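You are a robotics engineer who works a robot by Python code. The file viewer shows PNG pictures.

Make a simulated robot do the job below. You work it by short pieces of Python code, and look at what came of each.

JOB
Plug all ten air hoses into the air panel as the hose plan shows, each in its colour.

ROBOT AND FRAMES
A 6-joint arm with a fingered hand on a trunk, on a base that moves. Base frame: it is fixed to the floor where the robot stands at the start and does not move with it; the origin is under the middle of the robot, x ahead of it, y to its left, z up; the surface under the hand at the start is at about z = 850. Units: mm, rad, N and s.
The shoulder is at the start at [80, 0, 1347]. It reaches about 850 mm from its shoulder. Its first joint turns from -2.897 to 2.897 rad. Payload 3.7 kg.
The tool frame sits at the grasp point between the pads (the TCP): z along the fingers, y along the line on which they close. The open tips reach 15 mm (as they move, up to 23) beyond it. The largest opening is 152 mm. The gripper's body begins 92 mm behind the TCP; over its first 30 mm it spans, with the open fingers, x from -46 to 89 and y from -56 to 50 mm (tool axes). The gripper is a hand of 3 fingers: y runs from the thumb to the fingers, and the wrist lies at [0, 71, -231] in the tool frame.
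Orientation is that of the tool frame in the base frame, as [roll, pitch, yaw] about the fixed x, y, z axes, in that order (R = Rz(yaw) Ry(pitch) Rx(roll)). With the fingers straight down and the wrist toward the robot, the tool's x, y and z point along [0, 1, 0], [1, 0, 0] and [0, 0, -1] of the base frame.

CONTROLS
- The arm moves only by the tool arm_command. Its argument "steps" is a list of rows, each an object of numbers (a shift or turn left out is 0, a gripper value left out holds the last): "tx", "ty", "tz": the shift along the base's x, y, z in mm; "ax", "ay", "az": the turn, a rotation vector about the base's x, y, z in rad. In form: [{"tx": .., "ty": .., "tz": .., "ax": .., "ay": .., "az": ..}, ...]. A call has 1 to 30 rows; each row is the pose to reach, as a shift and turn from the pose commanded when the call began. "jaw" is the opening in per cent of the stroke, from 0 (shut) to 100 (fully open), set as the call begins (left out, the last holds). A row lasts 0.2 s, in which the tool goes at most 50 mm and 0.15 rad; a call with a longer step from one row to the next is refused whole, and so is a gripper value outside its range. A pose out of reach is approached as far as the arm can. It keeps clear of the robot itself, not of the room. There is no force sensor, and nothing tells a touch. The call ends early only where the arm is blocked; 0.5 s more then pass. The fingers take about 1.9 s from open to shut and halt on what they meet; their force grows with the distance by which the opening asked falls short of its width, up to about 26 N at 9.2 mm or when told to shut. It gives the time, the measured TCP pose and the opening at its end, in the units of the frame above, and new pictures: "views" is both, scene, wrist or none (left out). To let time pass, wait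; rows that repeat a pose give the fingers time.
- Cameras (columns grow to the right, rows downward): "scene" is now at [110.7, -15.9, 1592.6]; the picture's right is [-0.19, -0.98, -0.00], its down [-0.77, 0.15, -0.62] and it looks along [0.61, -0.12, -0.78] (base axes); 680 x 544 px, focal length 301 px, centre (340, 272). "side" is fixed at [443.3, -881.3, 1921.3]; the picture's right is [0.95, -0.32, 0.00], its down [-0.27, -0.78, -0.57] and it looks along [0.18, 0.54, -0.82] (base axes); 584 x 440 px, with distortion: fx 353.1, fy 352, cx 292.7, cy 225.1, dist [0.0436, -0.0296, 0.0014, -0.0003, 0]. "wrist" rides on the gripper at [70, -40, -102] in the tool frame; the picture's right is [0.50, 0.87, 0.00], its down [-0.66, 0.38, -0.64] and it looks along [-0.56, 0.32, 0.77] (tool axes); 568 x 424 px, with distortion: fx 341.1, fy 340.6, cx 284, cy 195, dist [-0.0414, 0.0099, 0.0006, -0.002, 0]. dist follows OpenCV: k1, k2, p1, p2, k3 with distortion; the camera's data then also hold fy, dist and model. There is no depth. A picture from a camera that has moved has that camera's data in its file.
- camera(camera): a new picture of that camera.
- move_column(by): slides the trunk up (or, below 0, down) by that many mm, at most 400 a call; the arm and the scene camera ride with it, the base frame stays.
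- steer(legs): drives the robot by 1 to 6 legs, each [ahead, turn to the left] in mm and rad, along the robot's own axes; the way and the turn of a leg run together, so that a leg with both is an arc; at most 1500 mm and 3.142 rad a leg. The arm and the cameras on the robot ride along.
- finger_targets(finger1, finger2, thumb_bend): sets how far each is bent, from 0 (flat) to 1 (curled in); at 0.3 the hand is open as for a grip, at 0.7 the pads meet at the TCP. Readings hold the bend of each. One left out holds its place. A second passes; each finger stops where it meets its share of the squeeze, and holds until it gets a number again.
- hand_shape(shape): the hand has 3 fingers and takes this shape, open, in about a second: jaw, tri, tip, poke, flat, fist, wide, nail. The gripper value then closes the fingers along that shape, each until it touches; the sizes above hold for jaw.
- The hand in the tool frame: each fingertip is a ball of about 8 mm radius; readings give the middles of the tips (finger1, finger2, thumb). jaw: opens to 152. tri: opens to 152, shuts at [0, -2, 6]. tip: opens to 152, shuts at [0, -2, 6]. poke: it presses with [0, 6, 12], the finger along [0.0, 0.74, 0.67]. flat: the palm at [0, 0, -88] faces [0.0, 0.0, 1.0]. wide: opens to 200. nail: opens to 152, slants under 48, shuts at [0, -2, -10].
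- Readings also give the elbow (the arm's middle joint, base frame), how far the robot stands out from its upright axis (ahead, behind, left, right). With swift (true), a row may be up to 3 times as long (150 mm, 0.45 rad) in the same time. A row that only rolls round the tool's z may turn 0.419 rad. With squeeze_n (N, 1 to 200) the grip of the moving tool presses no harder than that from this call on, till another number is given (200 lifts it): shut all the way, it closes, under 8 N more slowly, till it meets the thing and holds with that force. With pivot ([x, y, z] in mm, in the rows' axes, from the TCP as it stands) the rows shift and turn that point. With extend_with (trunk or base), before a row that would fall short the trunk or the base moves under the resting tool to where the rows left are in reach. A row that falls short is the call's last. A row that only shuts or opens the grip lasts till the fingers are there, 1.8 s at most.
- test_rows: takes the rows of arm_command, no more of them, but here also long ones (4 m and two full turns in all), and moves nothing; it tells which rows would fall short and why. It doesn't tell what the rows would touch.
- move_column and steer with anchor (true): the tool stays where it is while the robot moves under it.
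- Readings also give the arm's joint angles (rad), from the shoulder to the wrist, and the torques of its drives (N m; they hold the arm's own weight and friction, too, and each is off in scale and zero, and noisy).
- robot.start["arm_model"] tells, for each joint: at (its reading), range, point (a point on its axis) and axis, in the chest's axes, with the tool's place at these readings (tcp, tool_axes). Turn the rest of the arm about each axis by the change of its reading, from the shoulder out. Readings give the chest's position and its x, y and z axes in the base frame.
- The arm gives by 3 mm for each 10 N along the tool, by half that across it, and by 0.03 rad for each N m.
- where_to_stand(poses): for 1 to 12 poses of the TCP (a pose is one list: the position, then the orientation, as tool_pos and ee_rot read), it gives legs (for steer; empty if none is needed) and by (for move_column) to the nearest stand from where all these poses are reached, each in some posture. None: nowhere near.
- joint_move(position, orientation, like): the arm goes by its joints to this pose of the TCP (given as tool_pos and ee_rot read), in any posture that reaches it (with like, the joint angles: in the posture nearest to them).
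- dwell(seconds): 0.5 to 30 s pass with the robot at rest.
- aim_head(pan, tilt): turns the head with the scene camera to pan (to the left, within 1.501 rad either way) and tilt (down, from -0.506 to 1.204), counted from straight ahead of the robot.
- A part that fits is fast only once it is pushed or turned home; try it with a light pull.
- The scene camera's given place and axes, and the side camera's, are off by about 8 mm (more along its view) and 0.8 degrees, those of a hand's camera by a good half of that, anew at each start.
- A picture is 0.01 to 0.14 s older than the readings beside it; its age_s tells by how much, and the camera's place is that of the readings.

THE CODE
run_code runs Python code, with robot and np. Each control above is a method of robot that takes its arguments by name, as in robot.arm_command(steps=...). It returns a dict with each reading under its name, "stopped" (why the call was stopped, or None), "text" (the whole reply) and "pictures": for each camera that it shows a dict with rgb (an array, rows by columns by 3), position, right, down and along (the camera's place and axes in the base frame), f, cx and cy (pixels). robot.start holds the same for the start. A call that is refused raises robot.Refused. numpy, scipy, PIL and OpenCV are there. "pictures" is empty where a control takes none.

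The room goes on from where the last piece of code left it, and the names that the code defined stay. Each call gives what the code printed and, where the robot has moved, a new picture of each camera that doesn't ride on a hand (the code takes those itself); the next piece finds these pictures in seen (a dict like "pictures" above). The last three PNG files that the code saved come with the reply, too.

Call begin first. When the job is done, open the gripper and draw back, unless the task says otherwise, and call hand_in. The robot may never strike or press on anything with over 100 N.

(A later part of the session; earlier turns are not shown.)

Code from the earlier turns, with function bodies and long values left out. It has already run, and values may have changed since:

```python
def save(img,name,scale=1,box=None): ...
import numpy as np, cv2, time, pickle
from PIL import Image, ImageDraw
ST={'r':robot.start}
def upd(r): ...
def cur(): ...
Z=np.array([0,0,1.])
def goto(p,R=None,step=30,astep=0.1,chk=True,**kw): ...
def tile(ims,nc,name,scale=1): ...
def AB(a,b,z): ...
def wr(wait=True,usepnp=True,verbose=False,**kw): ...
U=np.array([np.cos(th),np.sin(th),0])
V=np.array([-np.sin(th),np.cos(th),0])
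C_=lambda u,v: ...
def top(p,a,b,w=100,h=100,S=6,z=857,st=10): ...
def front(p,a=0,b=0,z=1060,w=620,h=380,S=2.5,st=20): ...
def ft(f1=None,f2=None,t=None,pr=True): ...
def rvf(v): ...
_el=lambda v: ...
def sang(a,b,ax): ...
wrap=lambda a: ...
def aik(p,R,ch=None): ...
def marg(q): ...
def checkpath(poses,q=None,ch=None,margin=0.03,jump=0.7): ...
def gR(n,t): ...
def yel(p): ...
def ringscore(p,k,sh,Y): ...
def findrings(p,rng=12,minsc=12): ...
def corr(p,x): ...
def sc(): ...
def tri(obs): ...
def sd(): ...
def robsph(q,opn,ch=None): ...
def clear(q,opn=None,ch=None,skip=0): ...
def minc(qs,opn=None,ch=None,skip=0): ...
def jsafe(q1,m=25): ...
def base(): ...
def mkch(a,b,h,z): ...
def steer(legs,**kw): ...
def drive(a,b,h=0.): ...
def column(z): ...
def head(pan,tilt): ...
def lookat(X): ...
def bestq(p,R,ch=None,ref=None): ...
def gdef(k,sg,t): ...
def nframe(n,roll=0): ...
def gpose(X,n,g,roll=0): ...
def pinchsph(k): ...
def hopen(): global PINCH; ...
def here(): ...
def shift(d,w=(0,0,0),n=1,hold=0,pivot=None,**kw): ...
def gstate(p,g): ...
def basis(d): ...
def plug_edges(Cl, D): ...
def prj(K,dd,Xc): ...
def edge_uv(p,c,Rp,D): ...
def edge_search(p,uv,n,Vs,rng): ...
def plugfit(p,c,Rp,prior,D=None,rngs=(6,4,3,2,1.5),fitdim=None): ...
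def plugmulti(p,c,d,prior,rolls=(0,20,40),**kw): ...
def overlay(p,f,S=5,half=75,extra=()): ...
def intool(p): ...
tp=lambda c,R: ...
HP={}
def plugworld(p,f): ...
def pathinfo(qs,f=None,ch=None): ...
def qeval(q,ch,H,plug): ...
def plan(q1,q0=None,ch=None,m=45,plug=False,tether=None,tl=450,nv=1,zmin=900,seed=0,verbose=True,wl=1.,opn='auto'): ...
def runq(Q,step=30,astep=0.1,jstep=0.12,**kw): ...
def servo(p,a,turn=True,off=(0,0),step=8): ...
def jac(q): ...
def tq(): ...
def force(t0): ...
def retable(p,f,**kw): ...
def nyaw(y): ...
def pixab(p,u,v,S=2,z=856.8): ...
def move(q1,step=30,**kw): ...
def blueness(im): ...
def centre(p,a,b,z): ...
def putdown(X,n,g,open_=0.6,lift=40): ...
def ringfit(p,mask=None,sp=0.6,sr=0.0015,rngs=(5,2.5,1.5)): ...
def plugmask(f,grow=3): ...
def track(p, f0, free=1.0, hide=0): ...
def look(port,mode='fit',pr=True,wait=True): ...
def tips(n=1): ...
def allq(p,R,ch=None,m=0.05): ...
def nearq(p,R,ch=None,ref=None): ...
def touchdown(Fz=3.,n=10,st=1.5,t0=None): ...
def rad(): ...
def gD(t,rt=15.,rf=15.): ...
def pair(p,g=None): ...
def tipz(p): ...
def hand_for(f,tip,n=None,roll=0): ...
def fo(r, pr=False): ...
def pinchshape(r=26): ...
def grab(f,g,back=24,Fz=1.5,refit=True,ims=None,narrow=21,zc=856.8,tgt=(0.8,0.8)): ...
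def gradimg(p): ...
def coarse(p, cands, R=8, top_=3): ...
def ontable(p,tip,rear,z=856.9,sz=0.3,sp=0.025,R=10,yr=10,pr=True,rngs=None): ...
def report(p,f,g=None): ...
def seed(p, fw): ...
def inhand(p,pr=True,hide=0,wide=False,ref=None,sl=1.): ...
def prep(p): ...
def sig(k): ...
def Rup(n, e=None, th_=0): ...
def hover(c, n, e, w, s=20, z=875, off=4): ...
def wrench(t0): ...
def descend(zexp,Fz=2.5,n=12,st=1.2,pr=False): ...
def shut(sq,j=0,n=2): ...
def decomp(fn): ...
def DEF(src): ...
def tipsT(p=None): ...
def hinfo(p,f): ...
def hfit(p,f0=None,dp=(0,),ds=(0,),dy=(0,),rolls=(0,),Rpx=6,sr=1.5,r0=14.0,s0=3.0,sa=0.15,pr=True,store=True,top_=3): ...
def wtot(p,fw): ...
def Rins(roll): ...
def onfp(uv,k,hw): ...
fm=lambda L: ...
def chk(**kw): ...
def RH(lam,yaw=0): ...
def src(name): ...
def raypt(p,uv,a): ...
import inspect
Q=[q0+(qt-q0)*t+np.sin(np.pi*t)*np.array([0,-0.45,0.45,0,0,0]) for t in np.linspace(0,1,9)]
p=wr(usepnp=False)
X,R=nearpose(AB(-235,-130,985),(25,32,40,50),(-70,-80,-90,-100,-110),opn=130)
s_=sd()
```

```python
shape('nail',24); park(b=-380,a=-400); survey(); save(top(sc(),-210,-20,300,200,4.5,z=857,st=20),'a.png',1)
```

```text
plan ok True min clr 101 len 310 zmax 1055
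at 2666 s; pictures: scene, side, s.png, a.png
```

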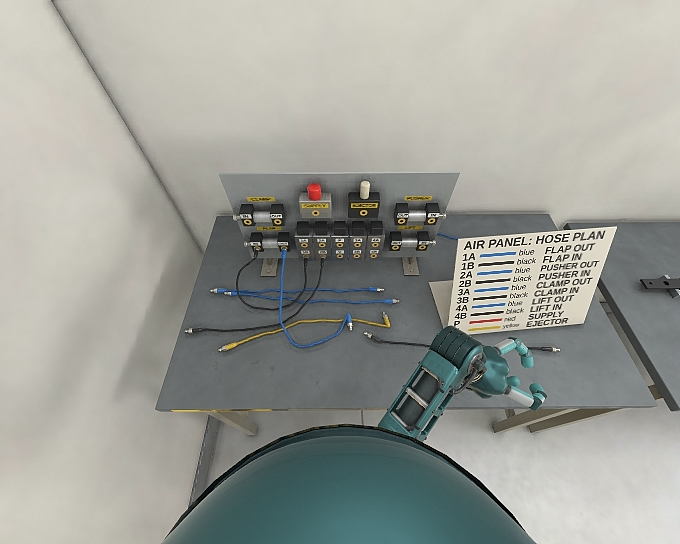

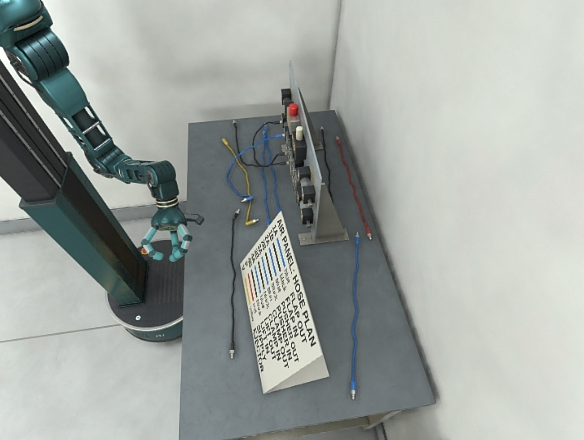

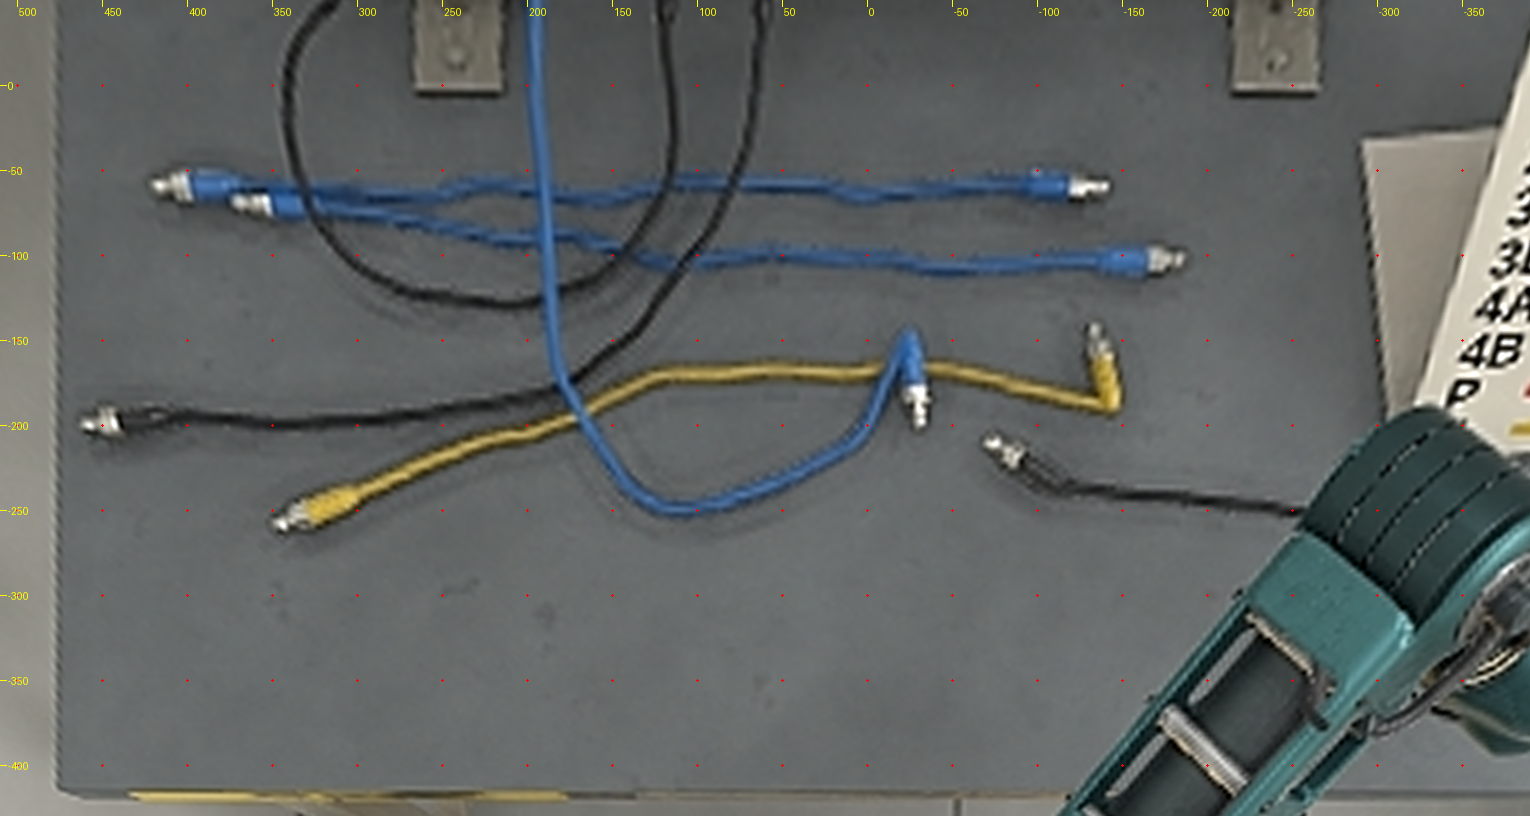

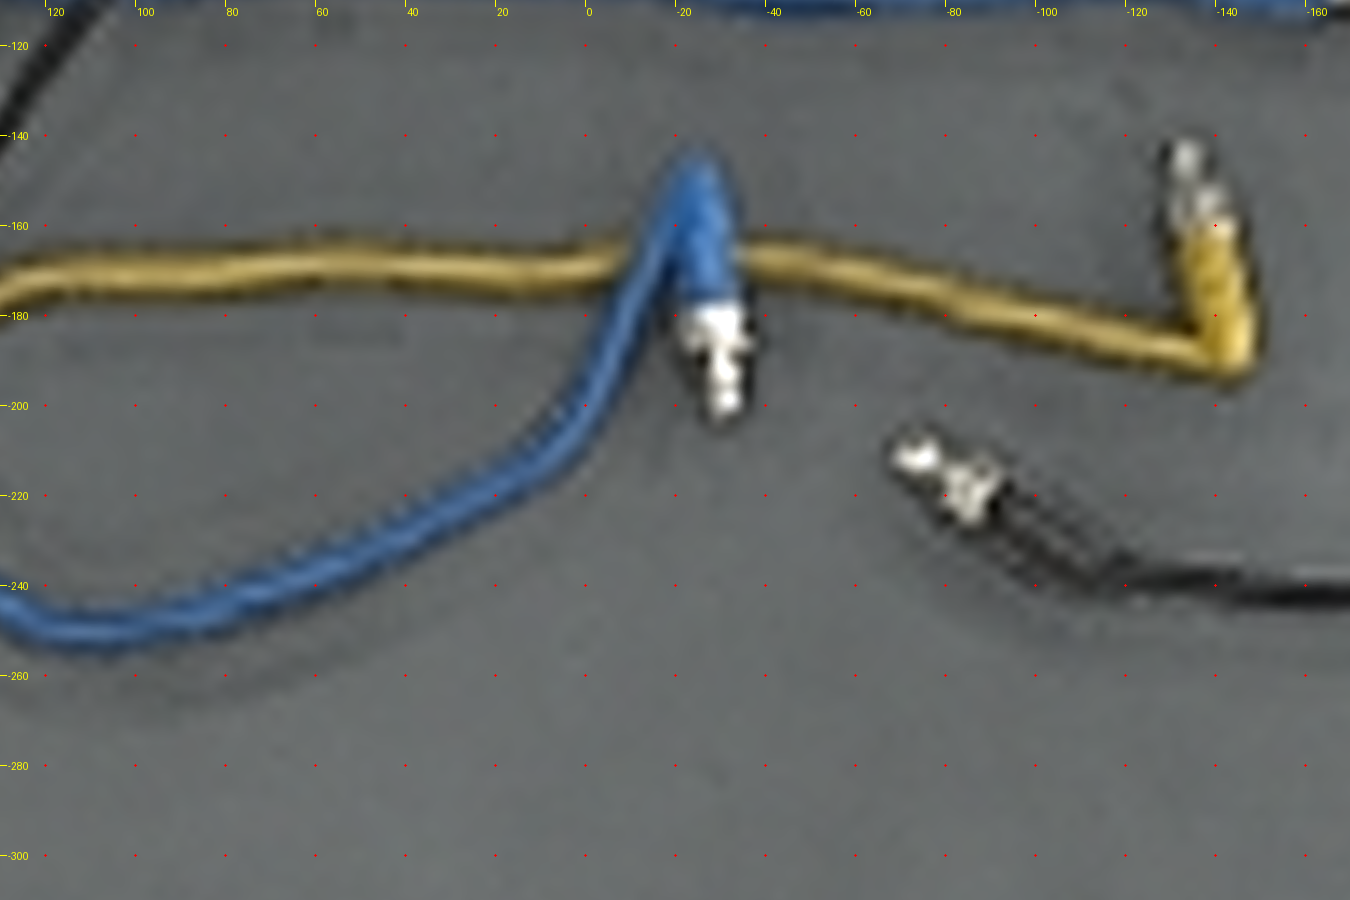

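```python
p=hosehover(-228,40,-65,to=(-305,165),dyaw=-30); print(HP['hk'])
save(top(p,-215,20,200,200,4,z=854,st=20),'a.png',1)
```

```text
plan ok True min clr 40 len 488 zmax 1057 
(1, -1)
at 2671 s; pictures: scene, side, a.png
```

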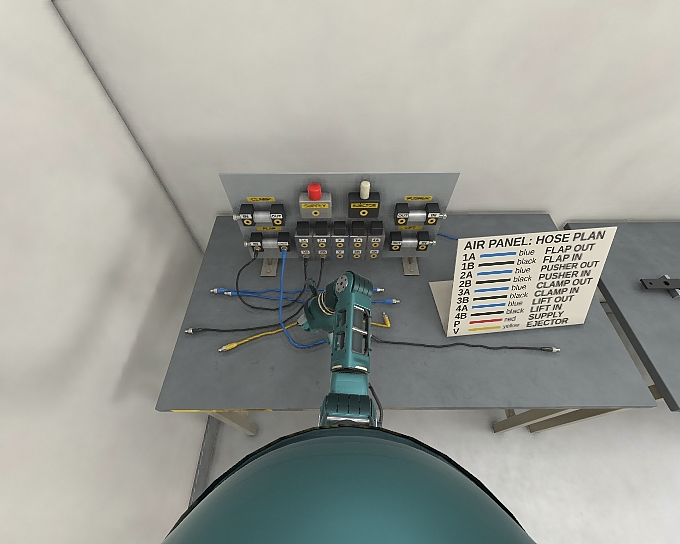

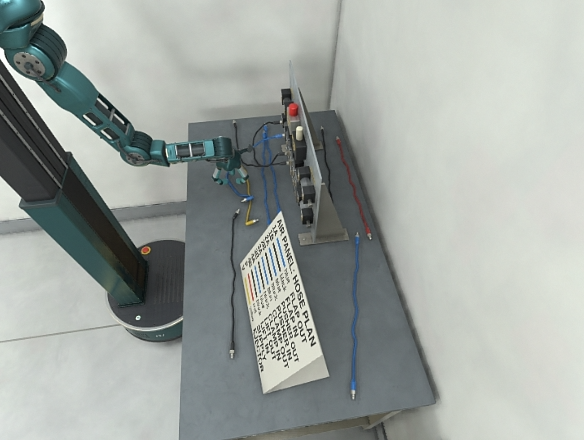

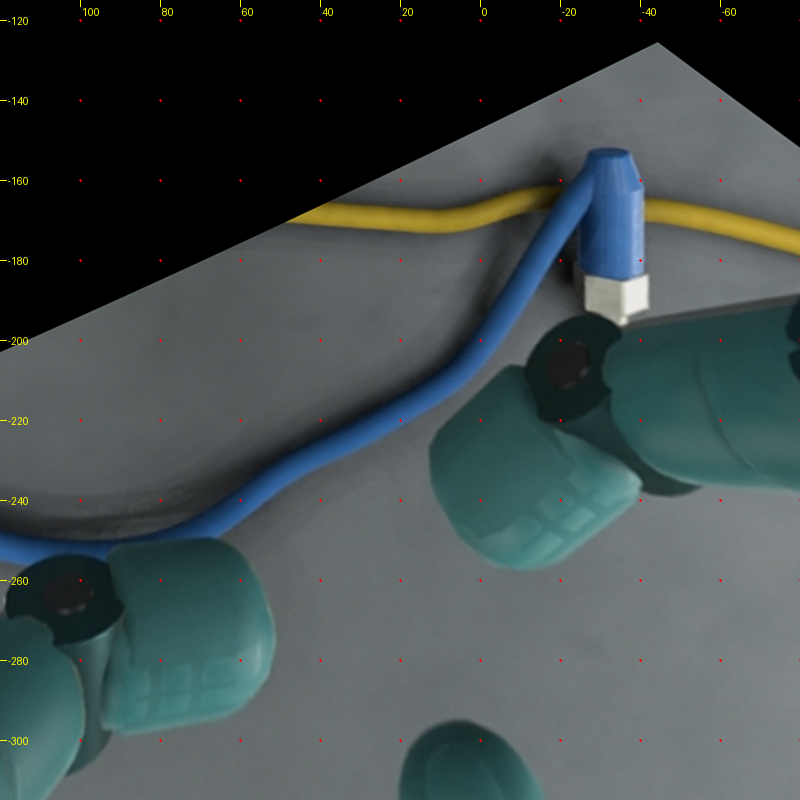

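```python
hosegrab(-226,34,-62,zt=848.5); ims=[wr(usepnp=False)['rgb']]
turn(Z*np.radians(-38),np.zeros(3),n=10,hold=1,d=-85*U-25*V); ims.append(wr(usepnp=False)['rgb'])
shift(5*U+140*V,n=12,hold=1); ims.append(wr(usepnp=False)['rgb'])
tile(ims,3,'a.png',0.9); survey(b=100,w=700,a=-230,h=380)
```

```text
touch at cmd z 844.9 [ 2.1  0.7 -7.6]
opening 3.4 [[10.2, 5.7, -8.1], [-10.1, 6.7, -8.8], [-0.8, -12.2, -8.5]]
opening 4.5
at 2688 s; pictures: scene, side, a.png, s.png
```

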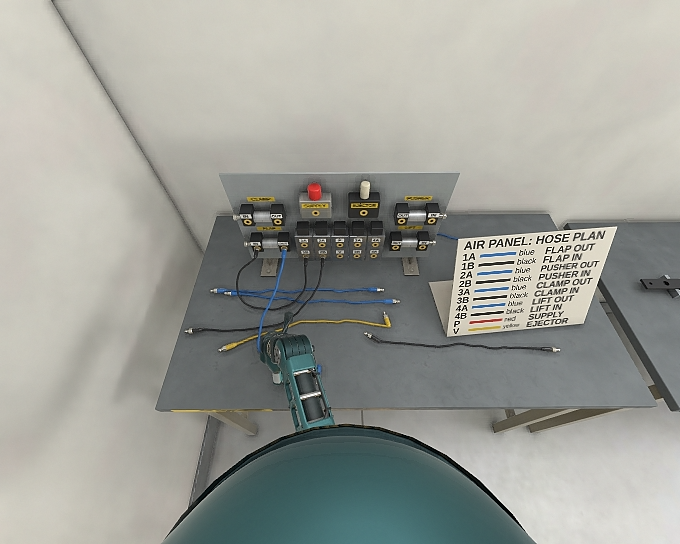

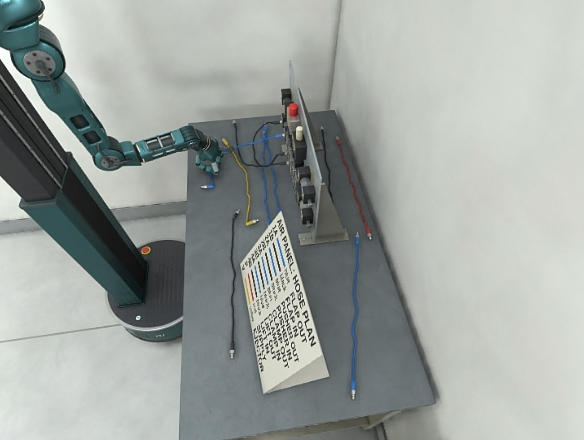

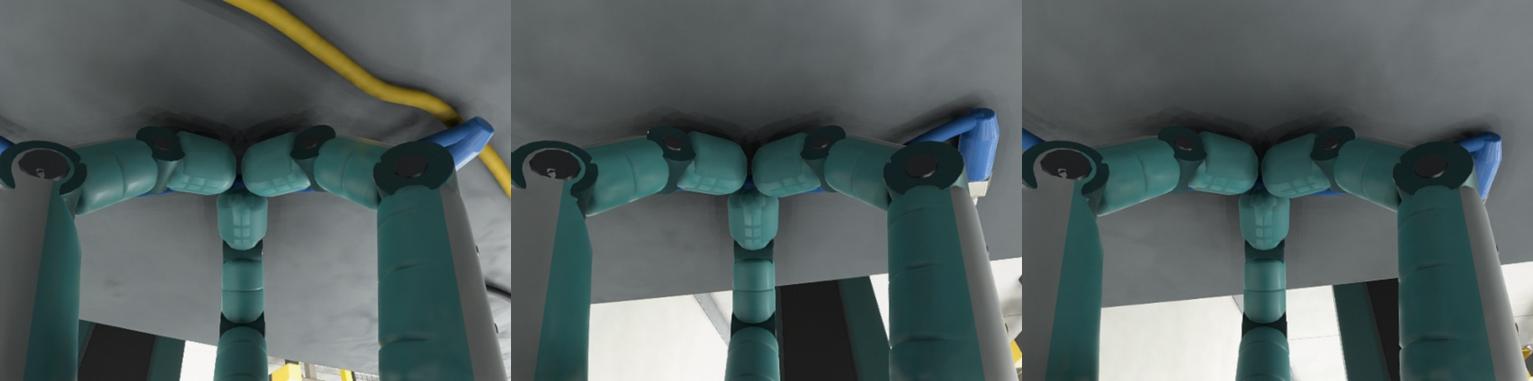

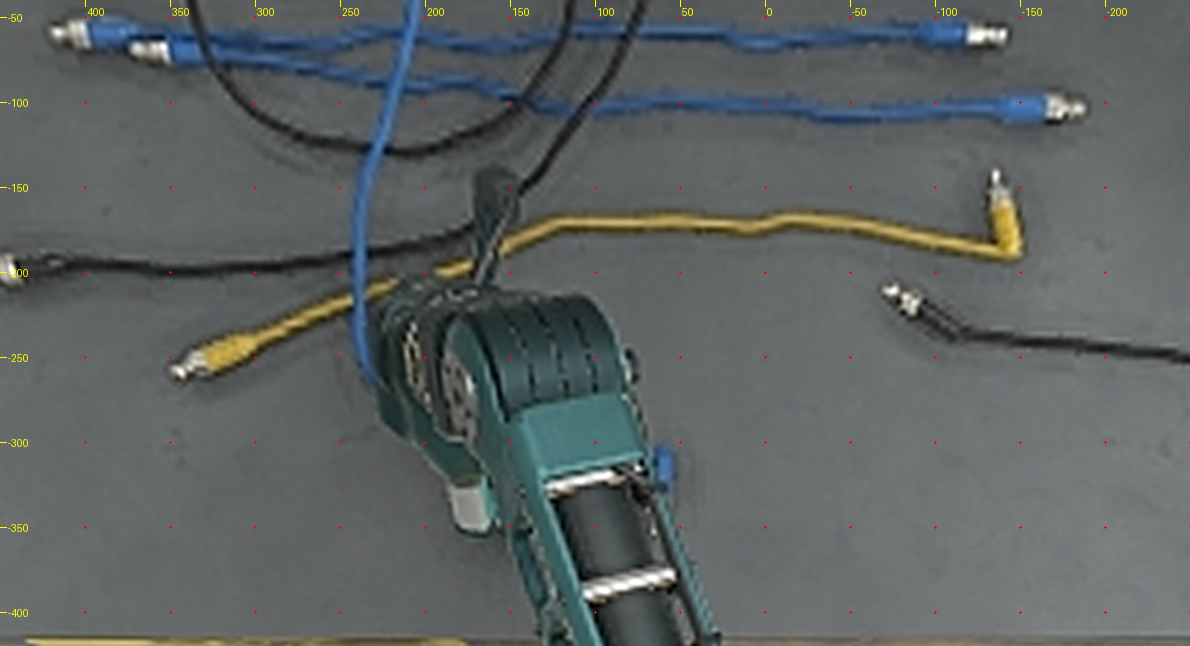

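```python
shut(10,n=3)
ok,qs=via([(cur()[0]+80*Z-90*V+15*U,cur()[1])],go=False); print(ok)
via([(cur()[0]+80*Z-90*V+15*U,cur()[1])],step=10); upd(robot.dwell(seconds=2.5)); print(ST['r']['opening'])
p=wr(usepnp=False); s_=sd(); tile([p['rgb'],np.array(Image.fromarray(s_['rgb'][130:236,150:292]).resize((568,424),Image.BICUBIC))],2,'a.png',1.3)
```

```text
opening 3.1 [[6.8, 3.8, -9.2], [-10.1, 6.7, -8.8], [0.0, -10.7, -9.1]]
True
2.4
at 2695 s; pictures: scene, side, a.png
```

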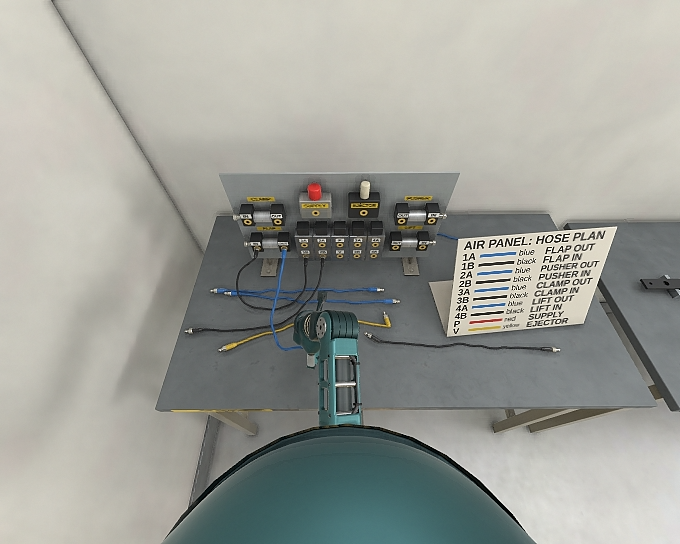

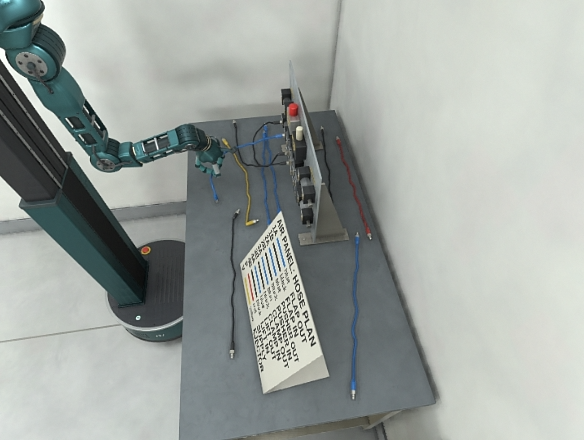

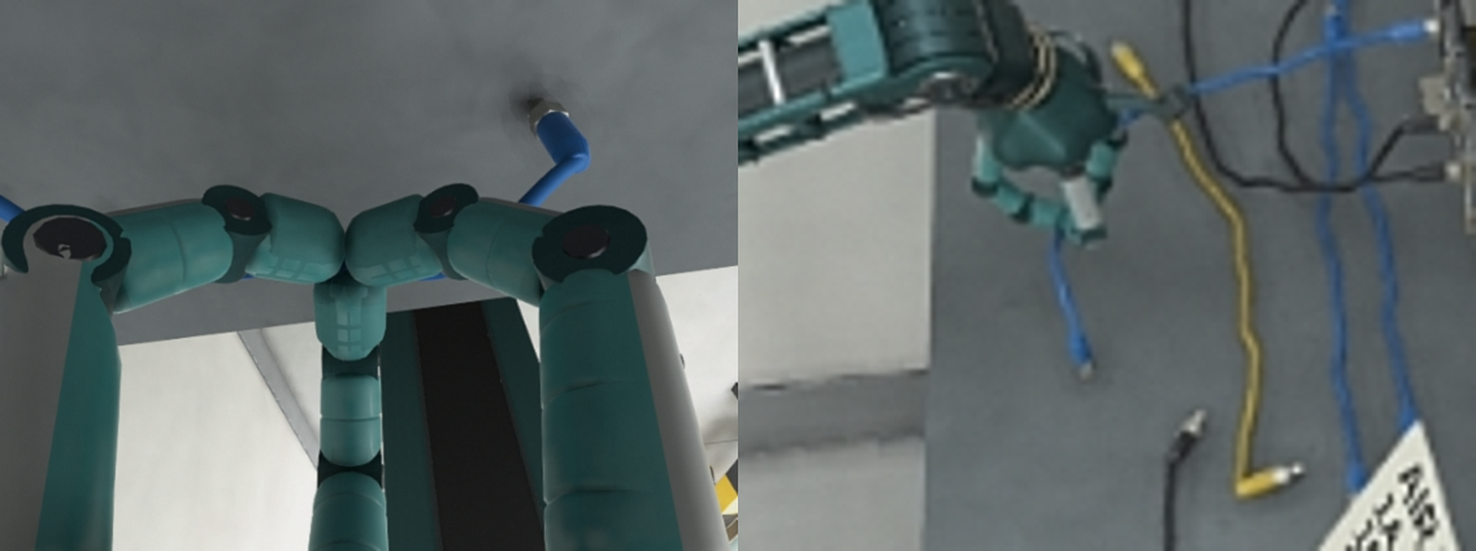

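```python
shift(45*V-25*Z,n=6); shift(25*V-28*Z,n=5); shift(15*V-27*Z,n=4,hold=1)
hosedrop(); park(b=-380,a=-400); survey()
```

```text
plan ok True min clr 38 len 562 zmax 1056
at 2707 s; pictures: scene, side, s.png
```

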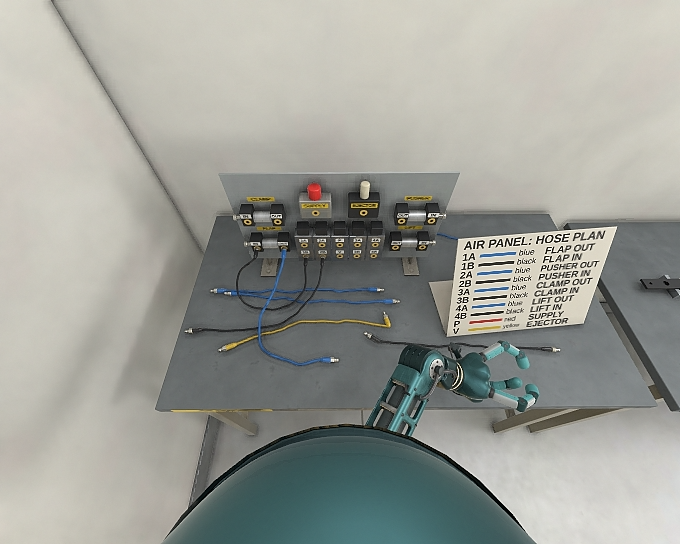

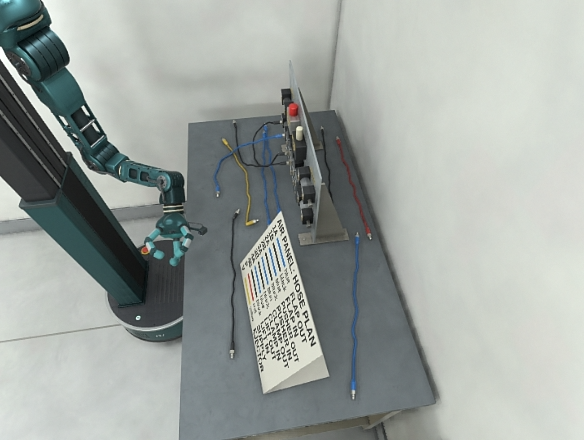

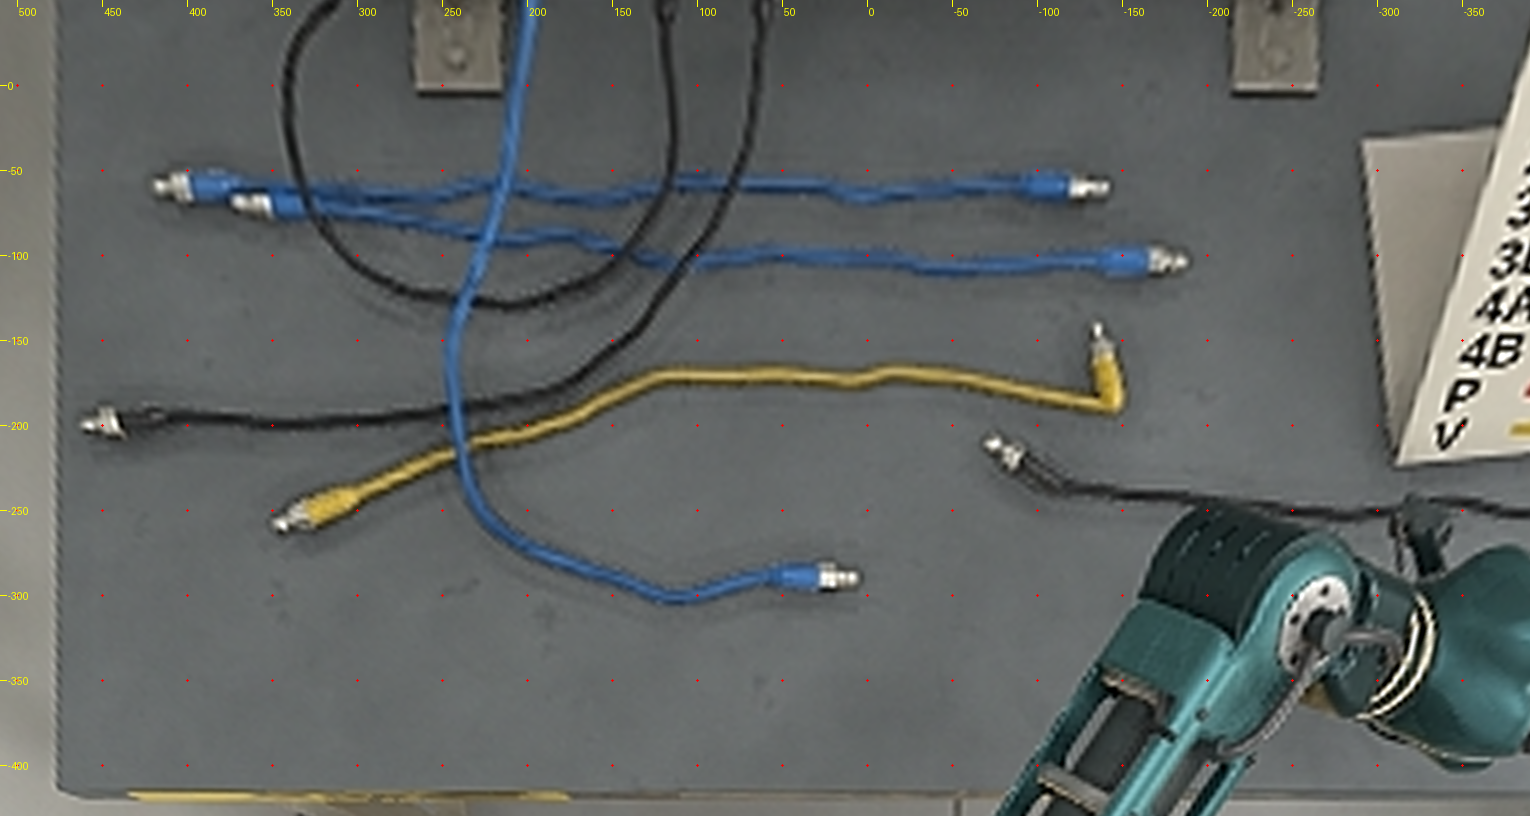

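```python
tip,rear=(-290,4),(-289,57); pickopts(tip,rear,[0])
st=fitstand(pickposes(tip,rear,'B'),[0,100,-100]); print(st)
```

```text
A plug yaw -91 single finger at yaw 179 here 0.35 stand [-699.    0. 1466.] margin 0.35
B plug yaw -91 single finger at yaw -1 here 0.05 stand [-765.    0. 1466.] margin 0.15
stand [-765.    0. 1466.] margin 0.15
(-765, 0, np.float64(1466.2), np.float64(0.1495601924298453))
at 2707 s; pictures: none, as the robot has not moved
```

```python
setstand(*st)
p,fw=gohover(tip,rear,'B'); save(fw['ov'],'a.png',0.7)
assert fw['score']>0.55
p,f=pickto(fw,s=26.5); save(p['rgb'],'b.png',1.2)
```

```text
plan ok True min clr 42 len 489 zmax 1056 
table plug c [-291.3   16.4  857.2] yaw -93.3 pitch -1.9 score 0.68 n 72 [0.79, 0.66, 0.69, 0.46]
touch at cmd z 846.1 [ 0.6  0.5 -4.8]
tcp z 849.5
opening 14.8 [[15.8, 8.5, -9.7], [-14.0, 8.3, -10.0], [-0.2, -14.9, -9.9]]
opening 12.1 [[14.0, 7.8, -10.4], [-9.2, 5.3, -11.8], [0.1, -11.4, -12.4]]
opening 8.7 [[14.6, 8.9, -9.2], [-8.0, 4.3, -11.5], [-0.5, -9.1, -12.6]]
hand: pivot 3.1 side 4.6 s 27.1 out -0.7 offw 5.0 | tips s [25.6 20.2 35.6] r [ 9.9 12.8 11.8] score 0.78 n 49 [0.86, 0.62, 0.92, 0.96]
pinch s 22.9
at 2725 s; pictures: scene, side, a.png, b.png
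```

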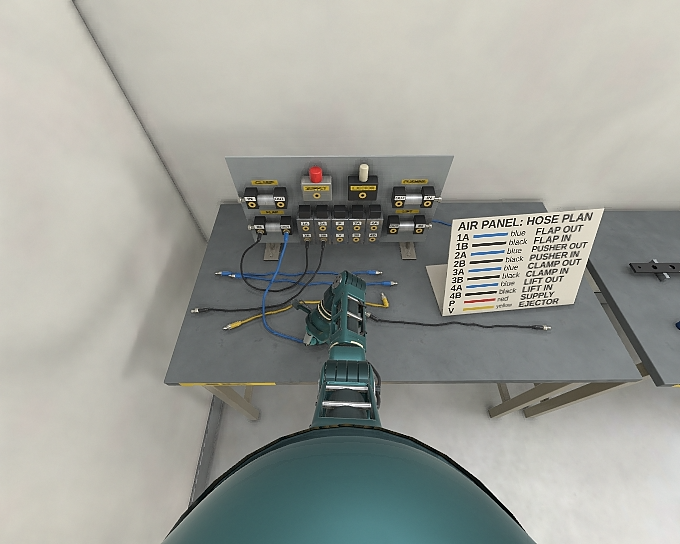

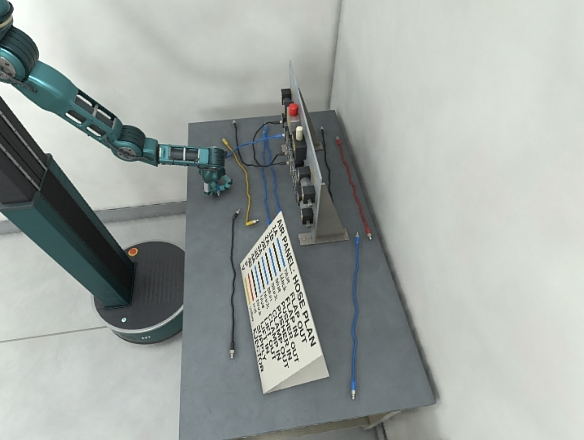

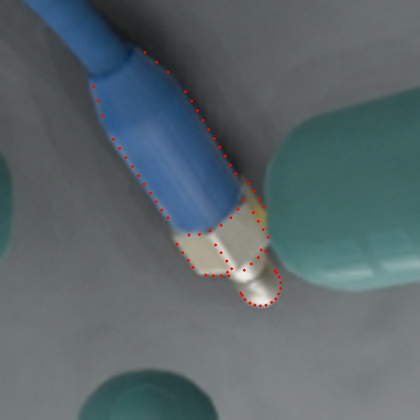

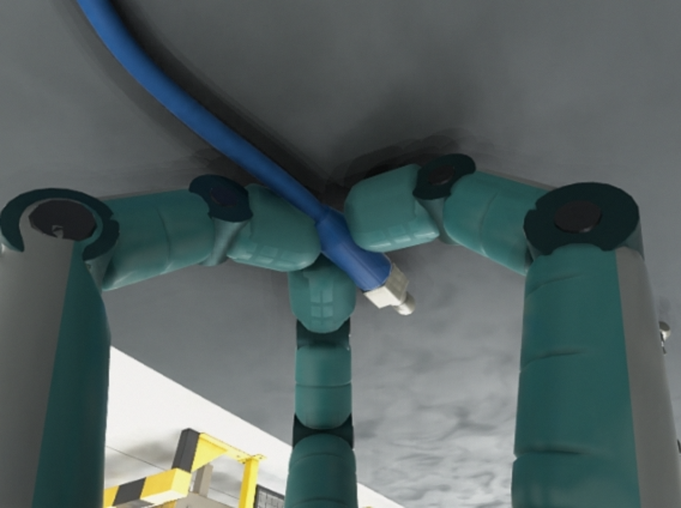

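```python
shift((0,0,25),n=3)
jcarry(AB(-150,70,1000),RH(52,0),zmin=880); toa(-640,anchor=True); goto(AB(-110,95,1003),RH(49,0),step=10,hold=1)
p,f=hchk()
if enter('1A',38):
    ims=arc(); print(HP['E']['ok']); p=pstat('1A',HP['E']['tb'],3); tile(ims+[p['w'][18:378,18:378]],5,'c.png',0.8)
```

```text
track [(-294, 43, 879), (-257, 39, 889), (-223, 40, 908), (-192, 46, 934), (-168, 56, 965), (-150, 69, 999)] clr 17 table qm 0.20 self 227
hand: pivot -1.7 side 7.1 s 28.9 out 1.5 offw 3.7 | tips s [26.8 22.9 36.9] r [10.4 12.  10.2] score 0.53 n 49 [0.48, 0.36, 0.85, 0.99]
opening 7.3 [[14.6, 8.9, -9.2], [-7.4, 3.7, -11.5], [0.1, -8.3, -12.8]]
{'thumb_bend': 0.2} bend [0.71, 0.75, 0.34] tips [[15.6, 8.9, -7.7], [-7.8, 5.5, -10.9], [-0.1, -70.0, 2.8]] open 66.6
pinch: phi 4.5 side -10.6 s 23.6 out 0.1 ox -0.1 gap 23.9 score 0.57
ent yaw 5.0 handa -3.8 plugs (np.float64(15.0), '1B', 'f1.0') qm 0.4 {}
fin yaw 3.0 handa -6.7 plugs (np.float64(30.5), '2B', 'f1.1') qm 0.51 {}
  ball [-9.  -0.1 -0. ] yaw -27.7 pitch 24.5 phi 3.8 score 0.69 rings 126
  ball [-4.7  0.7  0.1] yaw -27.8 pitch 24.5 phi 3.7 score 0.69 rings 129
  ball [-4.6 -0.2 -0. ] yaw -27.5 pitch 24.3 phi 4.2 score 0.67 rings 134
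  feed [-1.6 -0.3 -0.4] F [-0.1  0.  -0.2] phi 4.2 sd -10.2
  feed [-0.3 -0.4 -0.7] F [-0.   0.1 -0. ] phi 4.2 sd -10.3
  feed [ 1.7 -0.5 -0.8] F [ 0.2 -0.4  0. ] phi 4.0 sd -10.5
  feed [ 3.  -0.6 -1. ] F [ 1.6 -0.9  1. ] phi 4.3 sd -11.6
  feed [ 3.1 -0.8 -0.9] F [ 2.6 -1.1  1. ] phi 2.1 sd -11.7
  feed [ 3.2 -0.8 -1. ] F [ 3.4 -1.3  1.7] phi 1.2 sd -12.5
in True
  arc [-24.8  14.6 -13.7] |31.8| th 43 F [ 3.6 -3.1  3.1] Fa 5.7 Fp 0.8 gap 23.9
  arc [-26.3  13.4 -12.7] |32.1| th 39 F [ 2.8 -2.7  2.9] Fa 4.7 Fp 1.3 gap 23.9
  arc [-28.   11.5 -11. ] |32.2| th 34 F [ 3.  -2.9  2.8] Fa 4.7 Fp 1.7 gap 23.9
  arc [-30.   10.4  -9.9] |33.2| th 30 F [ 3.1 -2.9  3.1] Fa 4.8 Fp 2.1 gap 23.6
  arc [-31.    8.1  -8.3] |33.1| th 25 F [ 3.  -2.6  2.8] Fa 4.3 Fp 2.2 gap 23.6
  arc [-31.6   5.9  -6.9] |32.9| th 21 F [ 4.5 -3.   3.1] Fa 5.7 Fp 2.4 gap 23.6
  arc [-32.3   2.7  -4.5] |32.8| th 14 F [ 4.2 -2.3  2.7] Fa 5.0 Fp 2.5 gap 24.2
  arc [-30.3   0.1  -2.2] |30.4| th 9 F [ 3.7 -1.6  2.1] Fa 4.0 Fp 2.0 gap 24.9
  arc [-29.8  -2.   -0.3] |29.8| th 5 F [ 4.5 -1.6  1.8] Fa 4.6 Fp 2.2 gap 24.9
True
pinch [-29.8  -2.   -0.3] dep 8.5 F [ 4.3 -1.7  1.9] gap 24.9
at 2771 s; pictures: scene, side, b.png, a.png, c.png
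```

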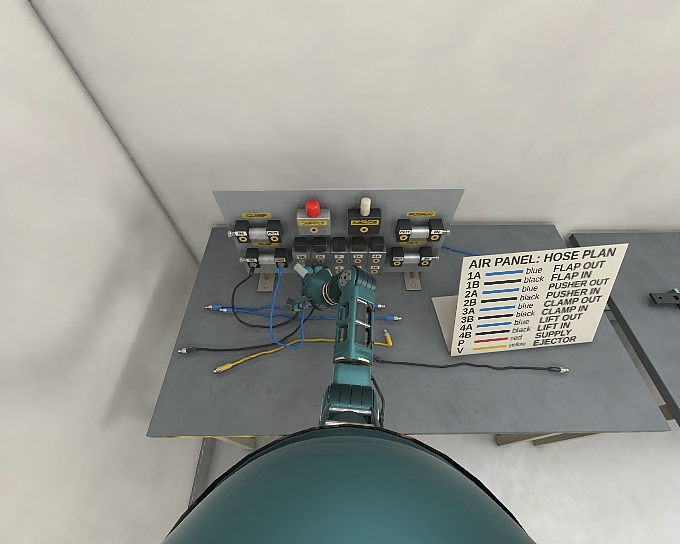

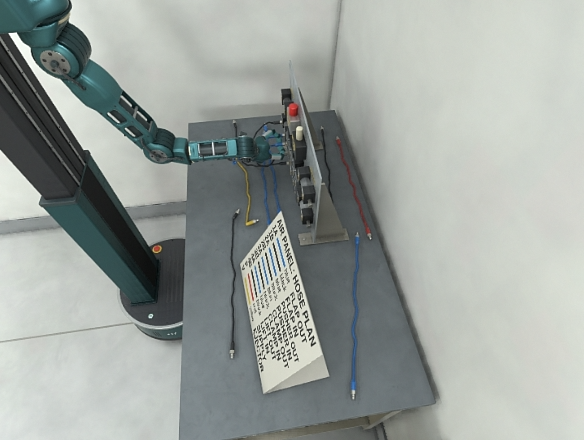

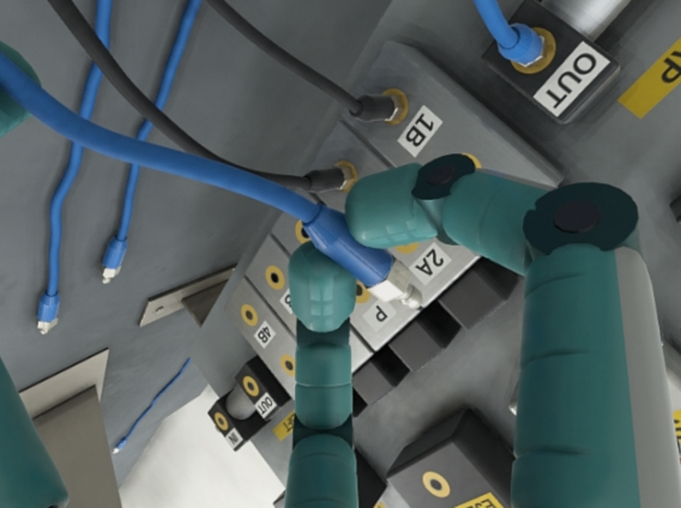

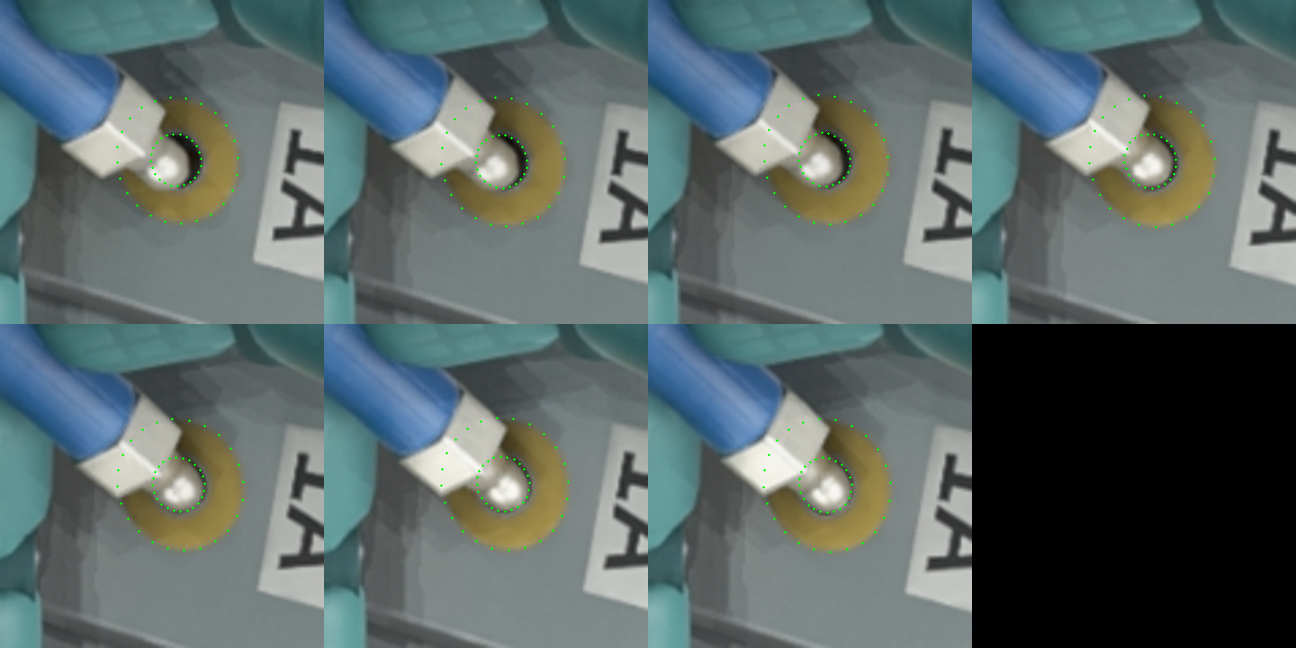

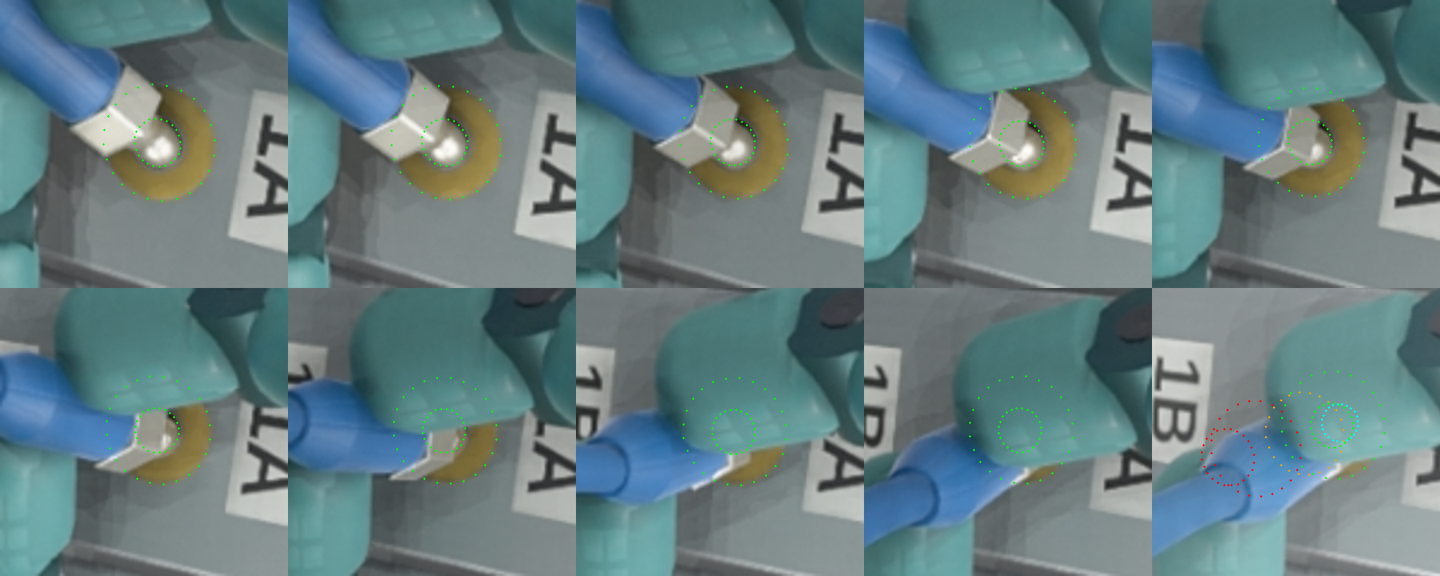

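```python
s=inspect.getsource if 0 else None
ims=press(tgt=(1.4,-1.1)); tile(ims[:2]+ims[-6:],4,'a.png',0.9)
```

```text
pinch [-29.8  -2.   -0.3] dep 8.5 F [ 4.6 -1.3  1.8] gap 24.9
pinch [-29.3   0.5  -0.7] dep 9.0 F [ 4.8 -0.1  1.7] gap 24.9
pinch [-26.9   0.7  -0.8] dep 11.4 F [ 4.7 -0.5  1.9] gap 24.9
pinch [-26.6   1.4  -0.8] dep 11.7 F [ 6.7 -0.2  1.8] gap 25.3
pinch [-25.3   2.1  -1.7] dep 13.0 F [ 8.9 -0.4  1.5] gap 25.0
pinch [-23.6   2.1  -0.2] dep 14.6 F [ 9.1 -1.2  1.7] gap 23.7
pinch [-23.4   2.4  -0.8] dep 14.9 F [10.4 -1.5  2.2] gap 23.7
pinch [-20.8   2.5  -1.7] dep 17.4 F [10.2 -2.2  1.1] gap 23.7
pinch [-20.2   2.1  -0.9] dep 18.1 F [12.  -3.3  2.6] gap 23.3
pinch [-19.6   2.   -0.9] dep 18.6 F [15.7 -3.8  2.6] gap 23.0
pinch [-18.5   2.   -1.5] dep 19.8 F [16.9 -5.4  2.3] gap 23.0
handa -0.4
at 2784 s; pictures: scene, side, a.png
```

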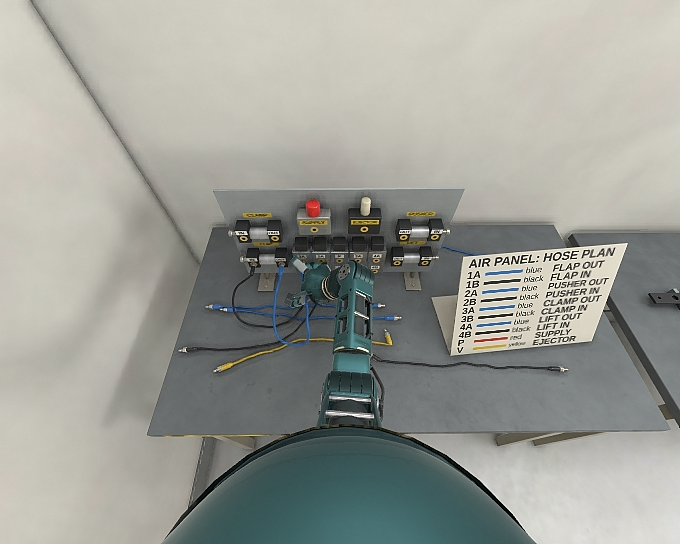

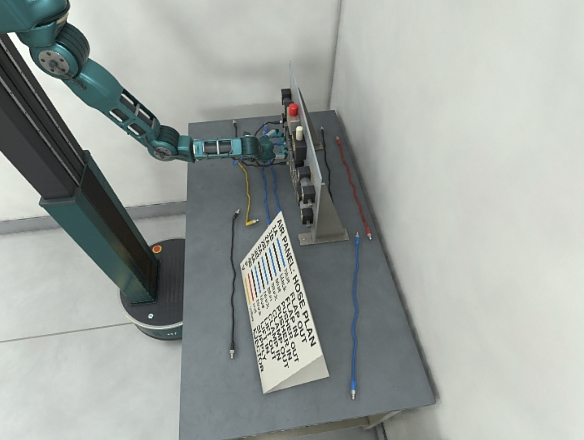

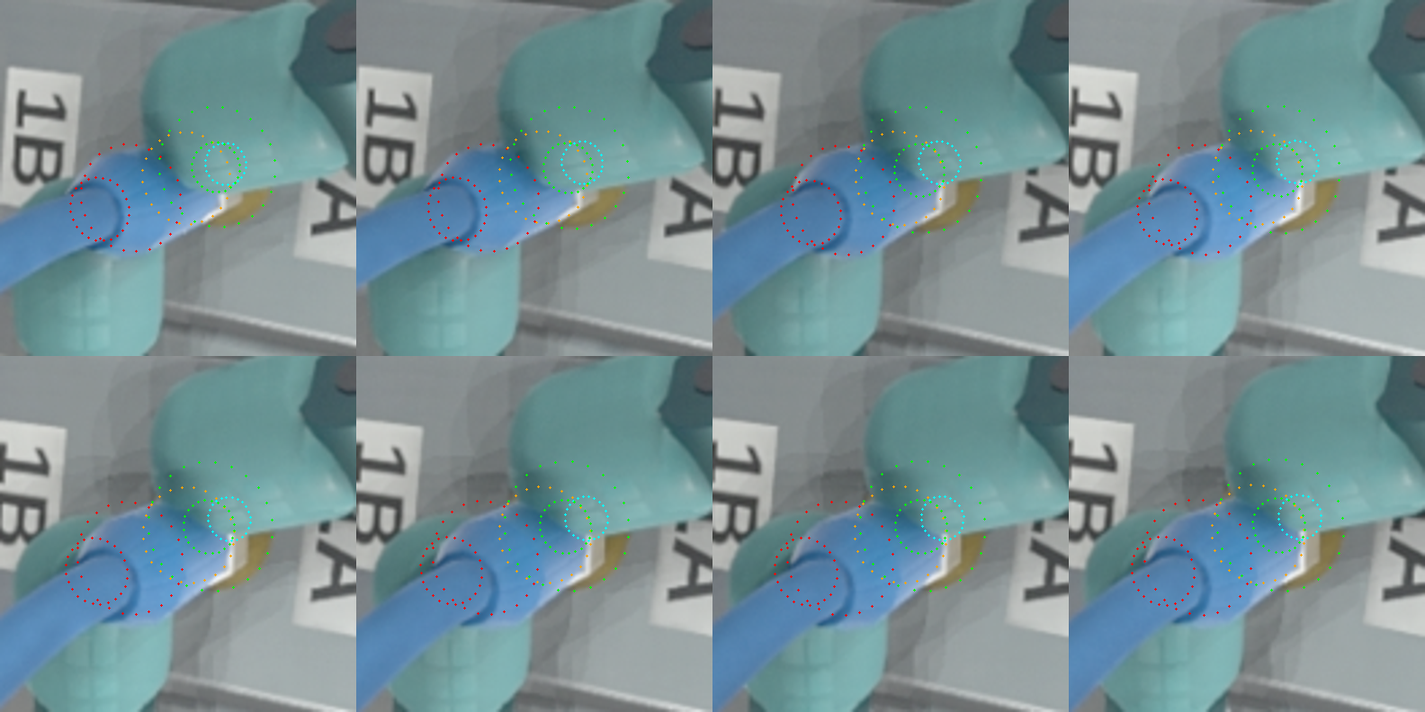

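```python
p,fs=letgo(); shift(-25*U+30*Z-10*V,n=4); shift(15*V+25*Z,n=3,hold=2)
p=wr(usepnp=False); ringfit(p,None); save(seatview(p,['1A'])[0],'a.png',1)
p=chuckon('1A',-17); save(p['rgb'],'b.png',1.6)
```

```text
1A depth 8.2 yaw -0.7 pitch -5.4 score 0.65 n 62
err [ 0.3  2.2 -0.2]
err [ 1.9 -0.7 -0.1] rings 189
at 2808 s; pictures: scene, side, a.png, b.png
```

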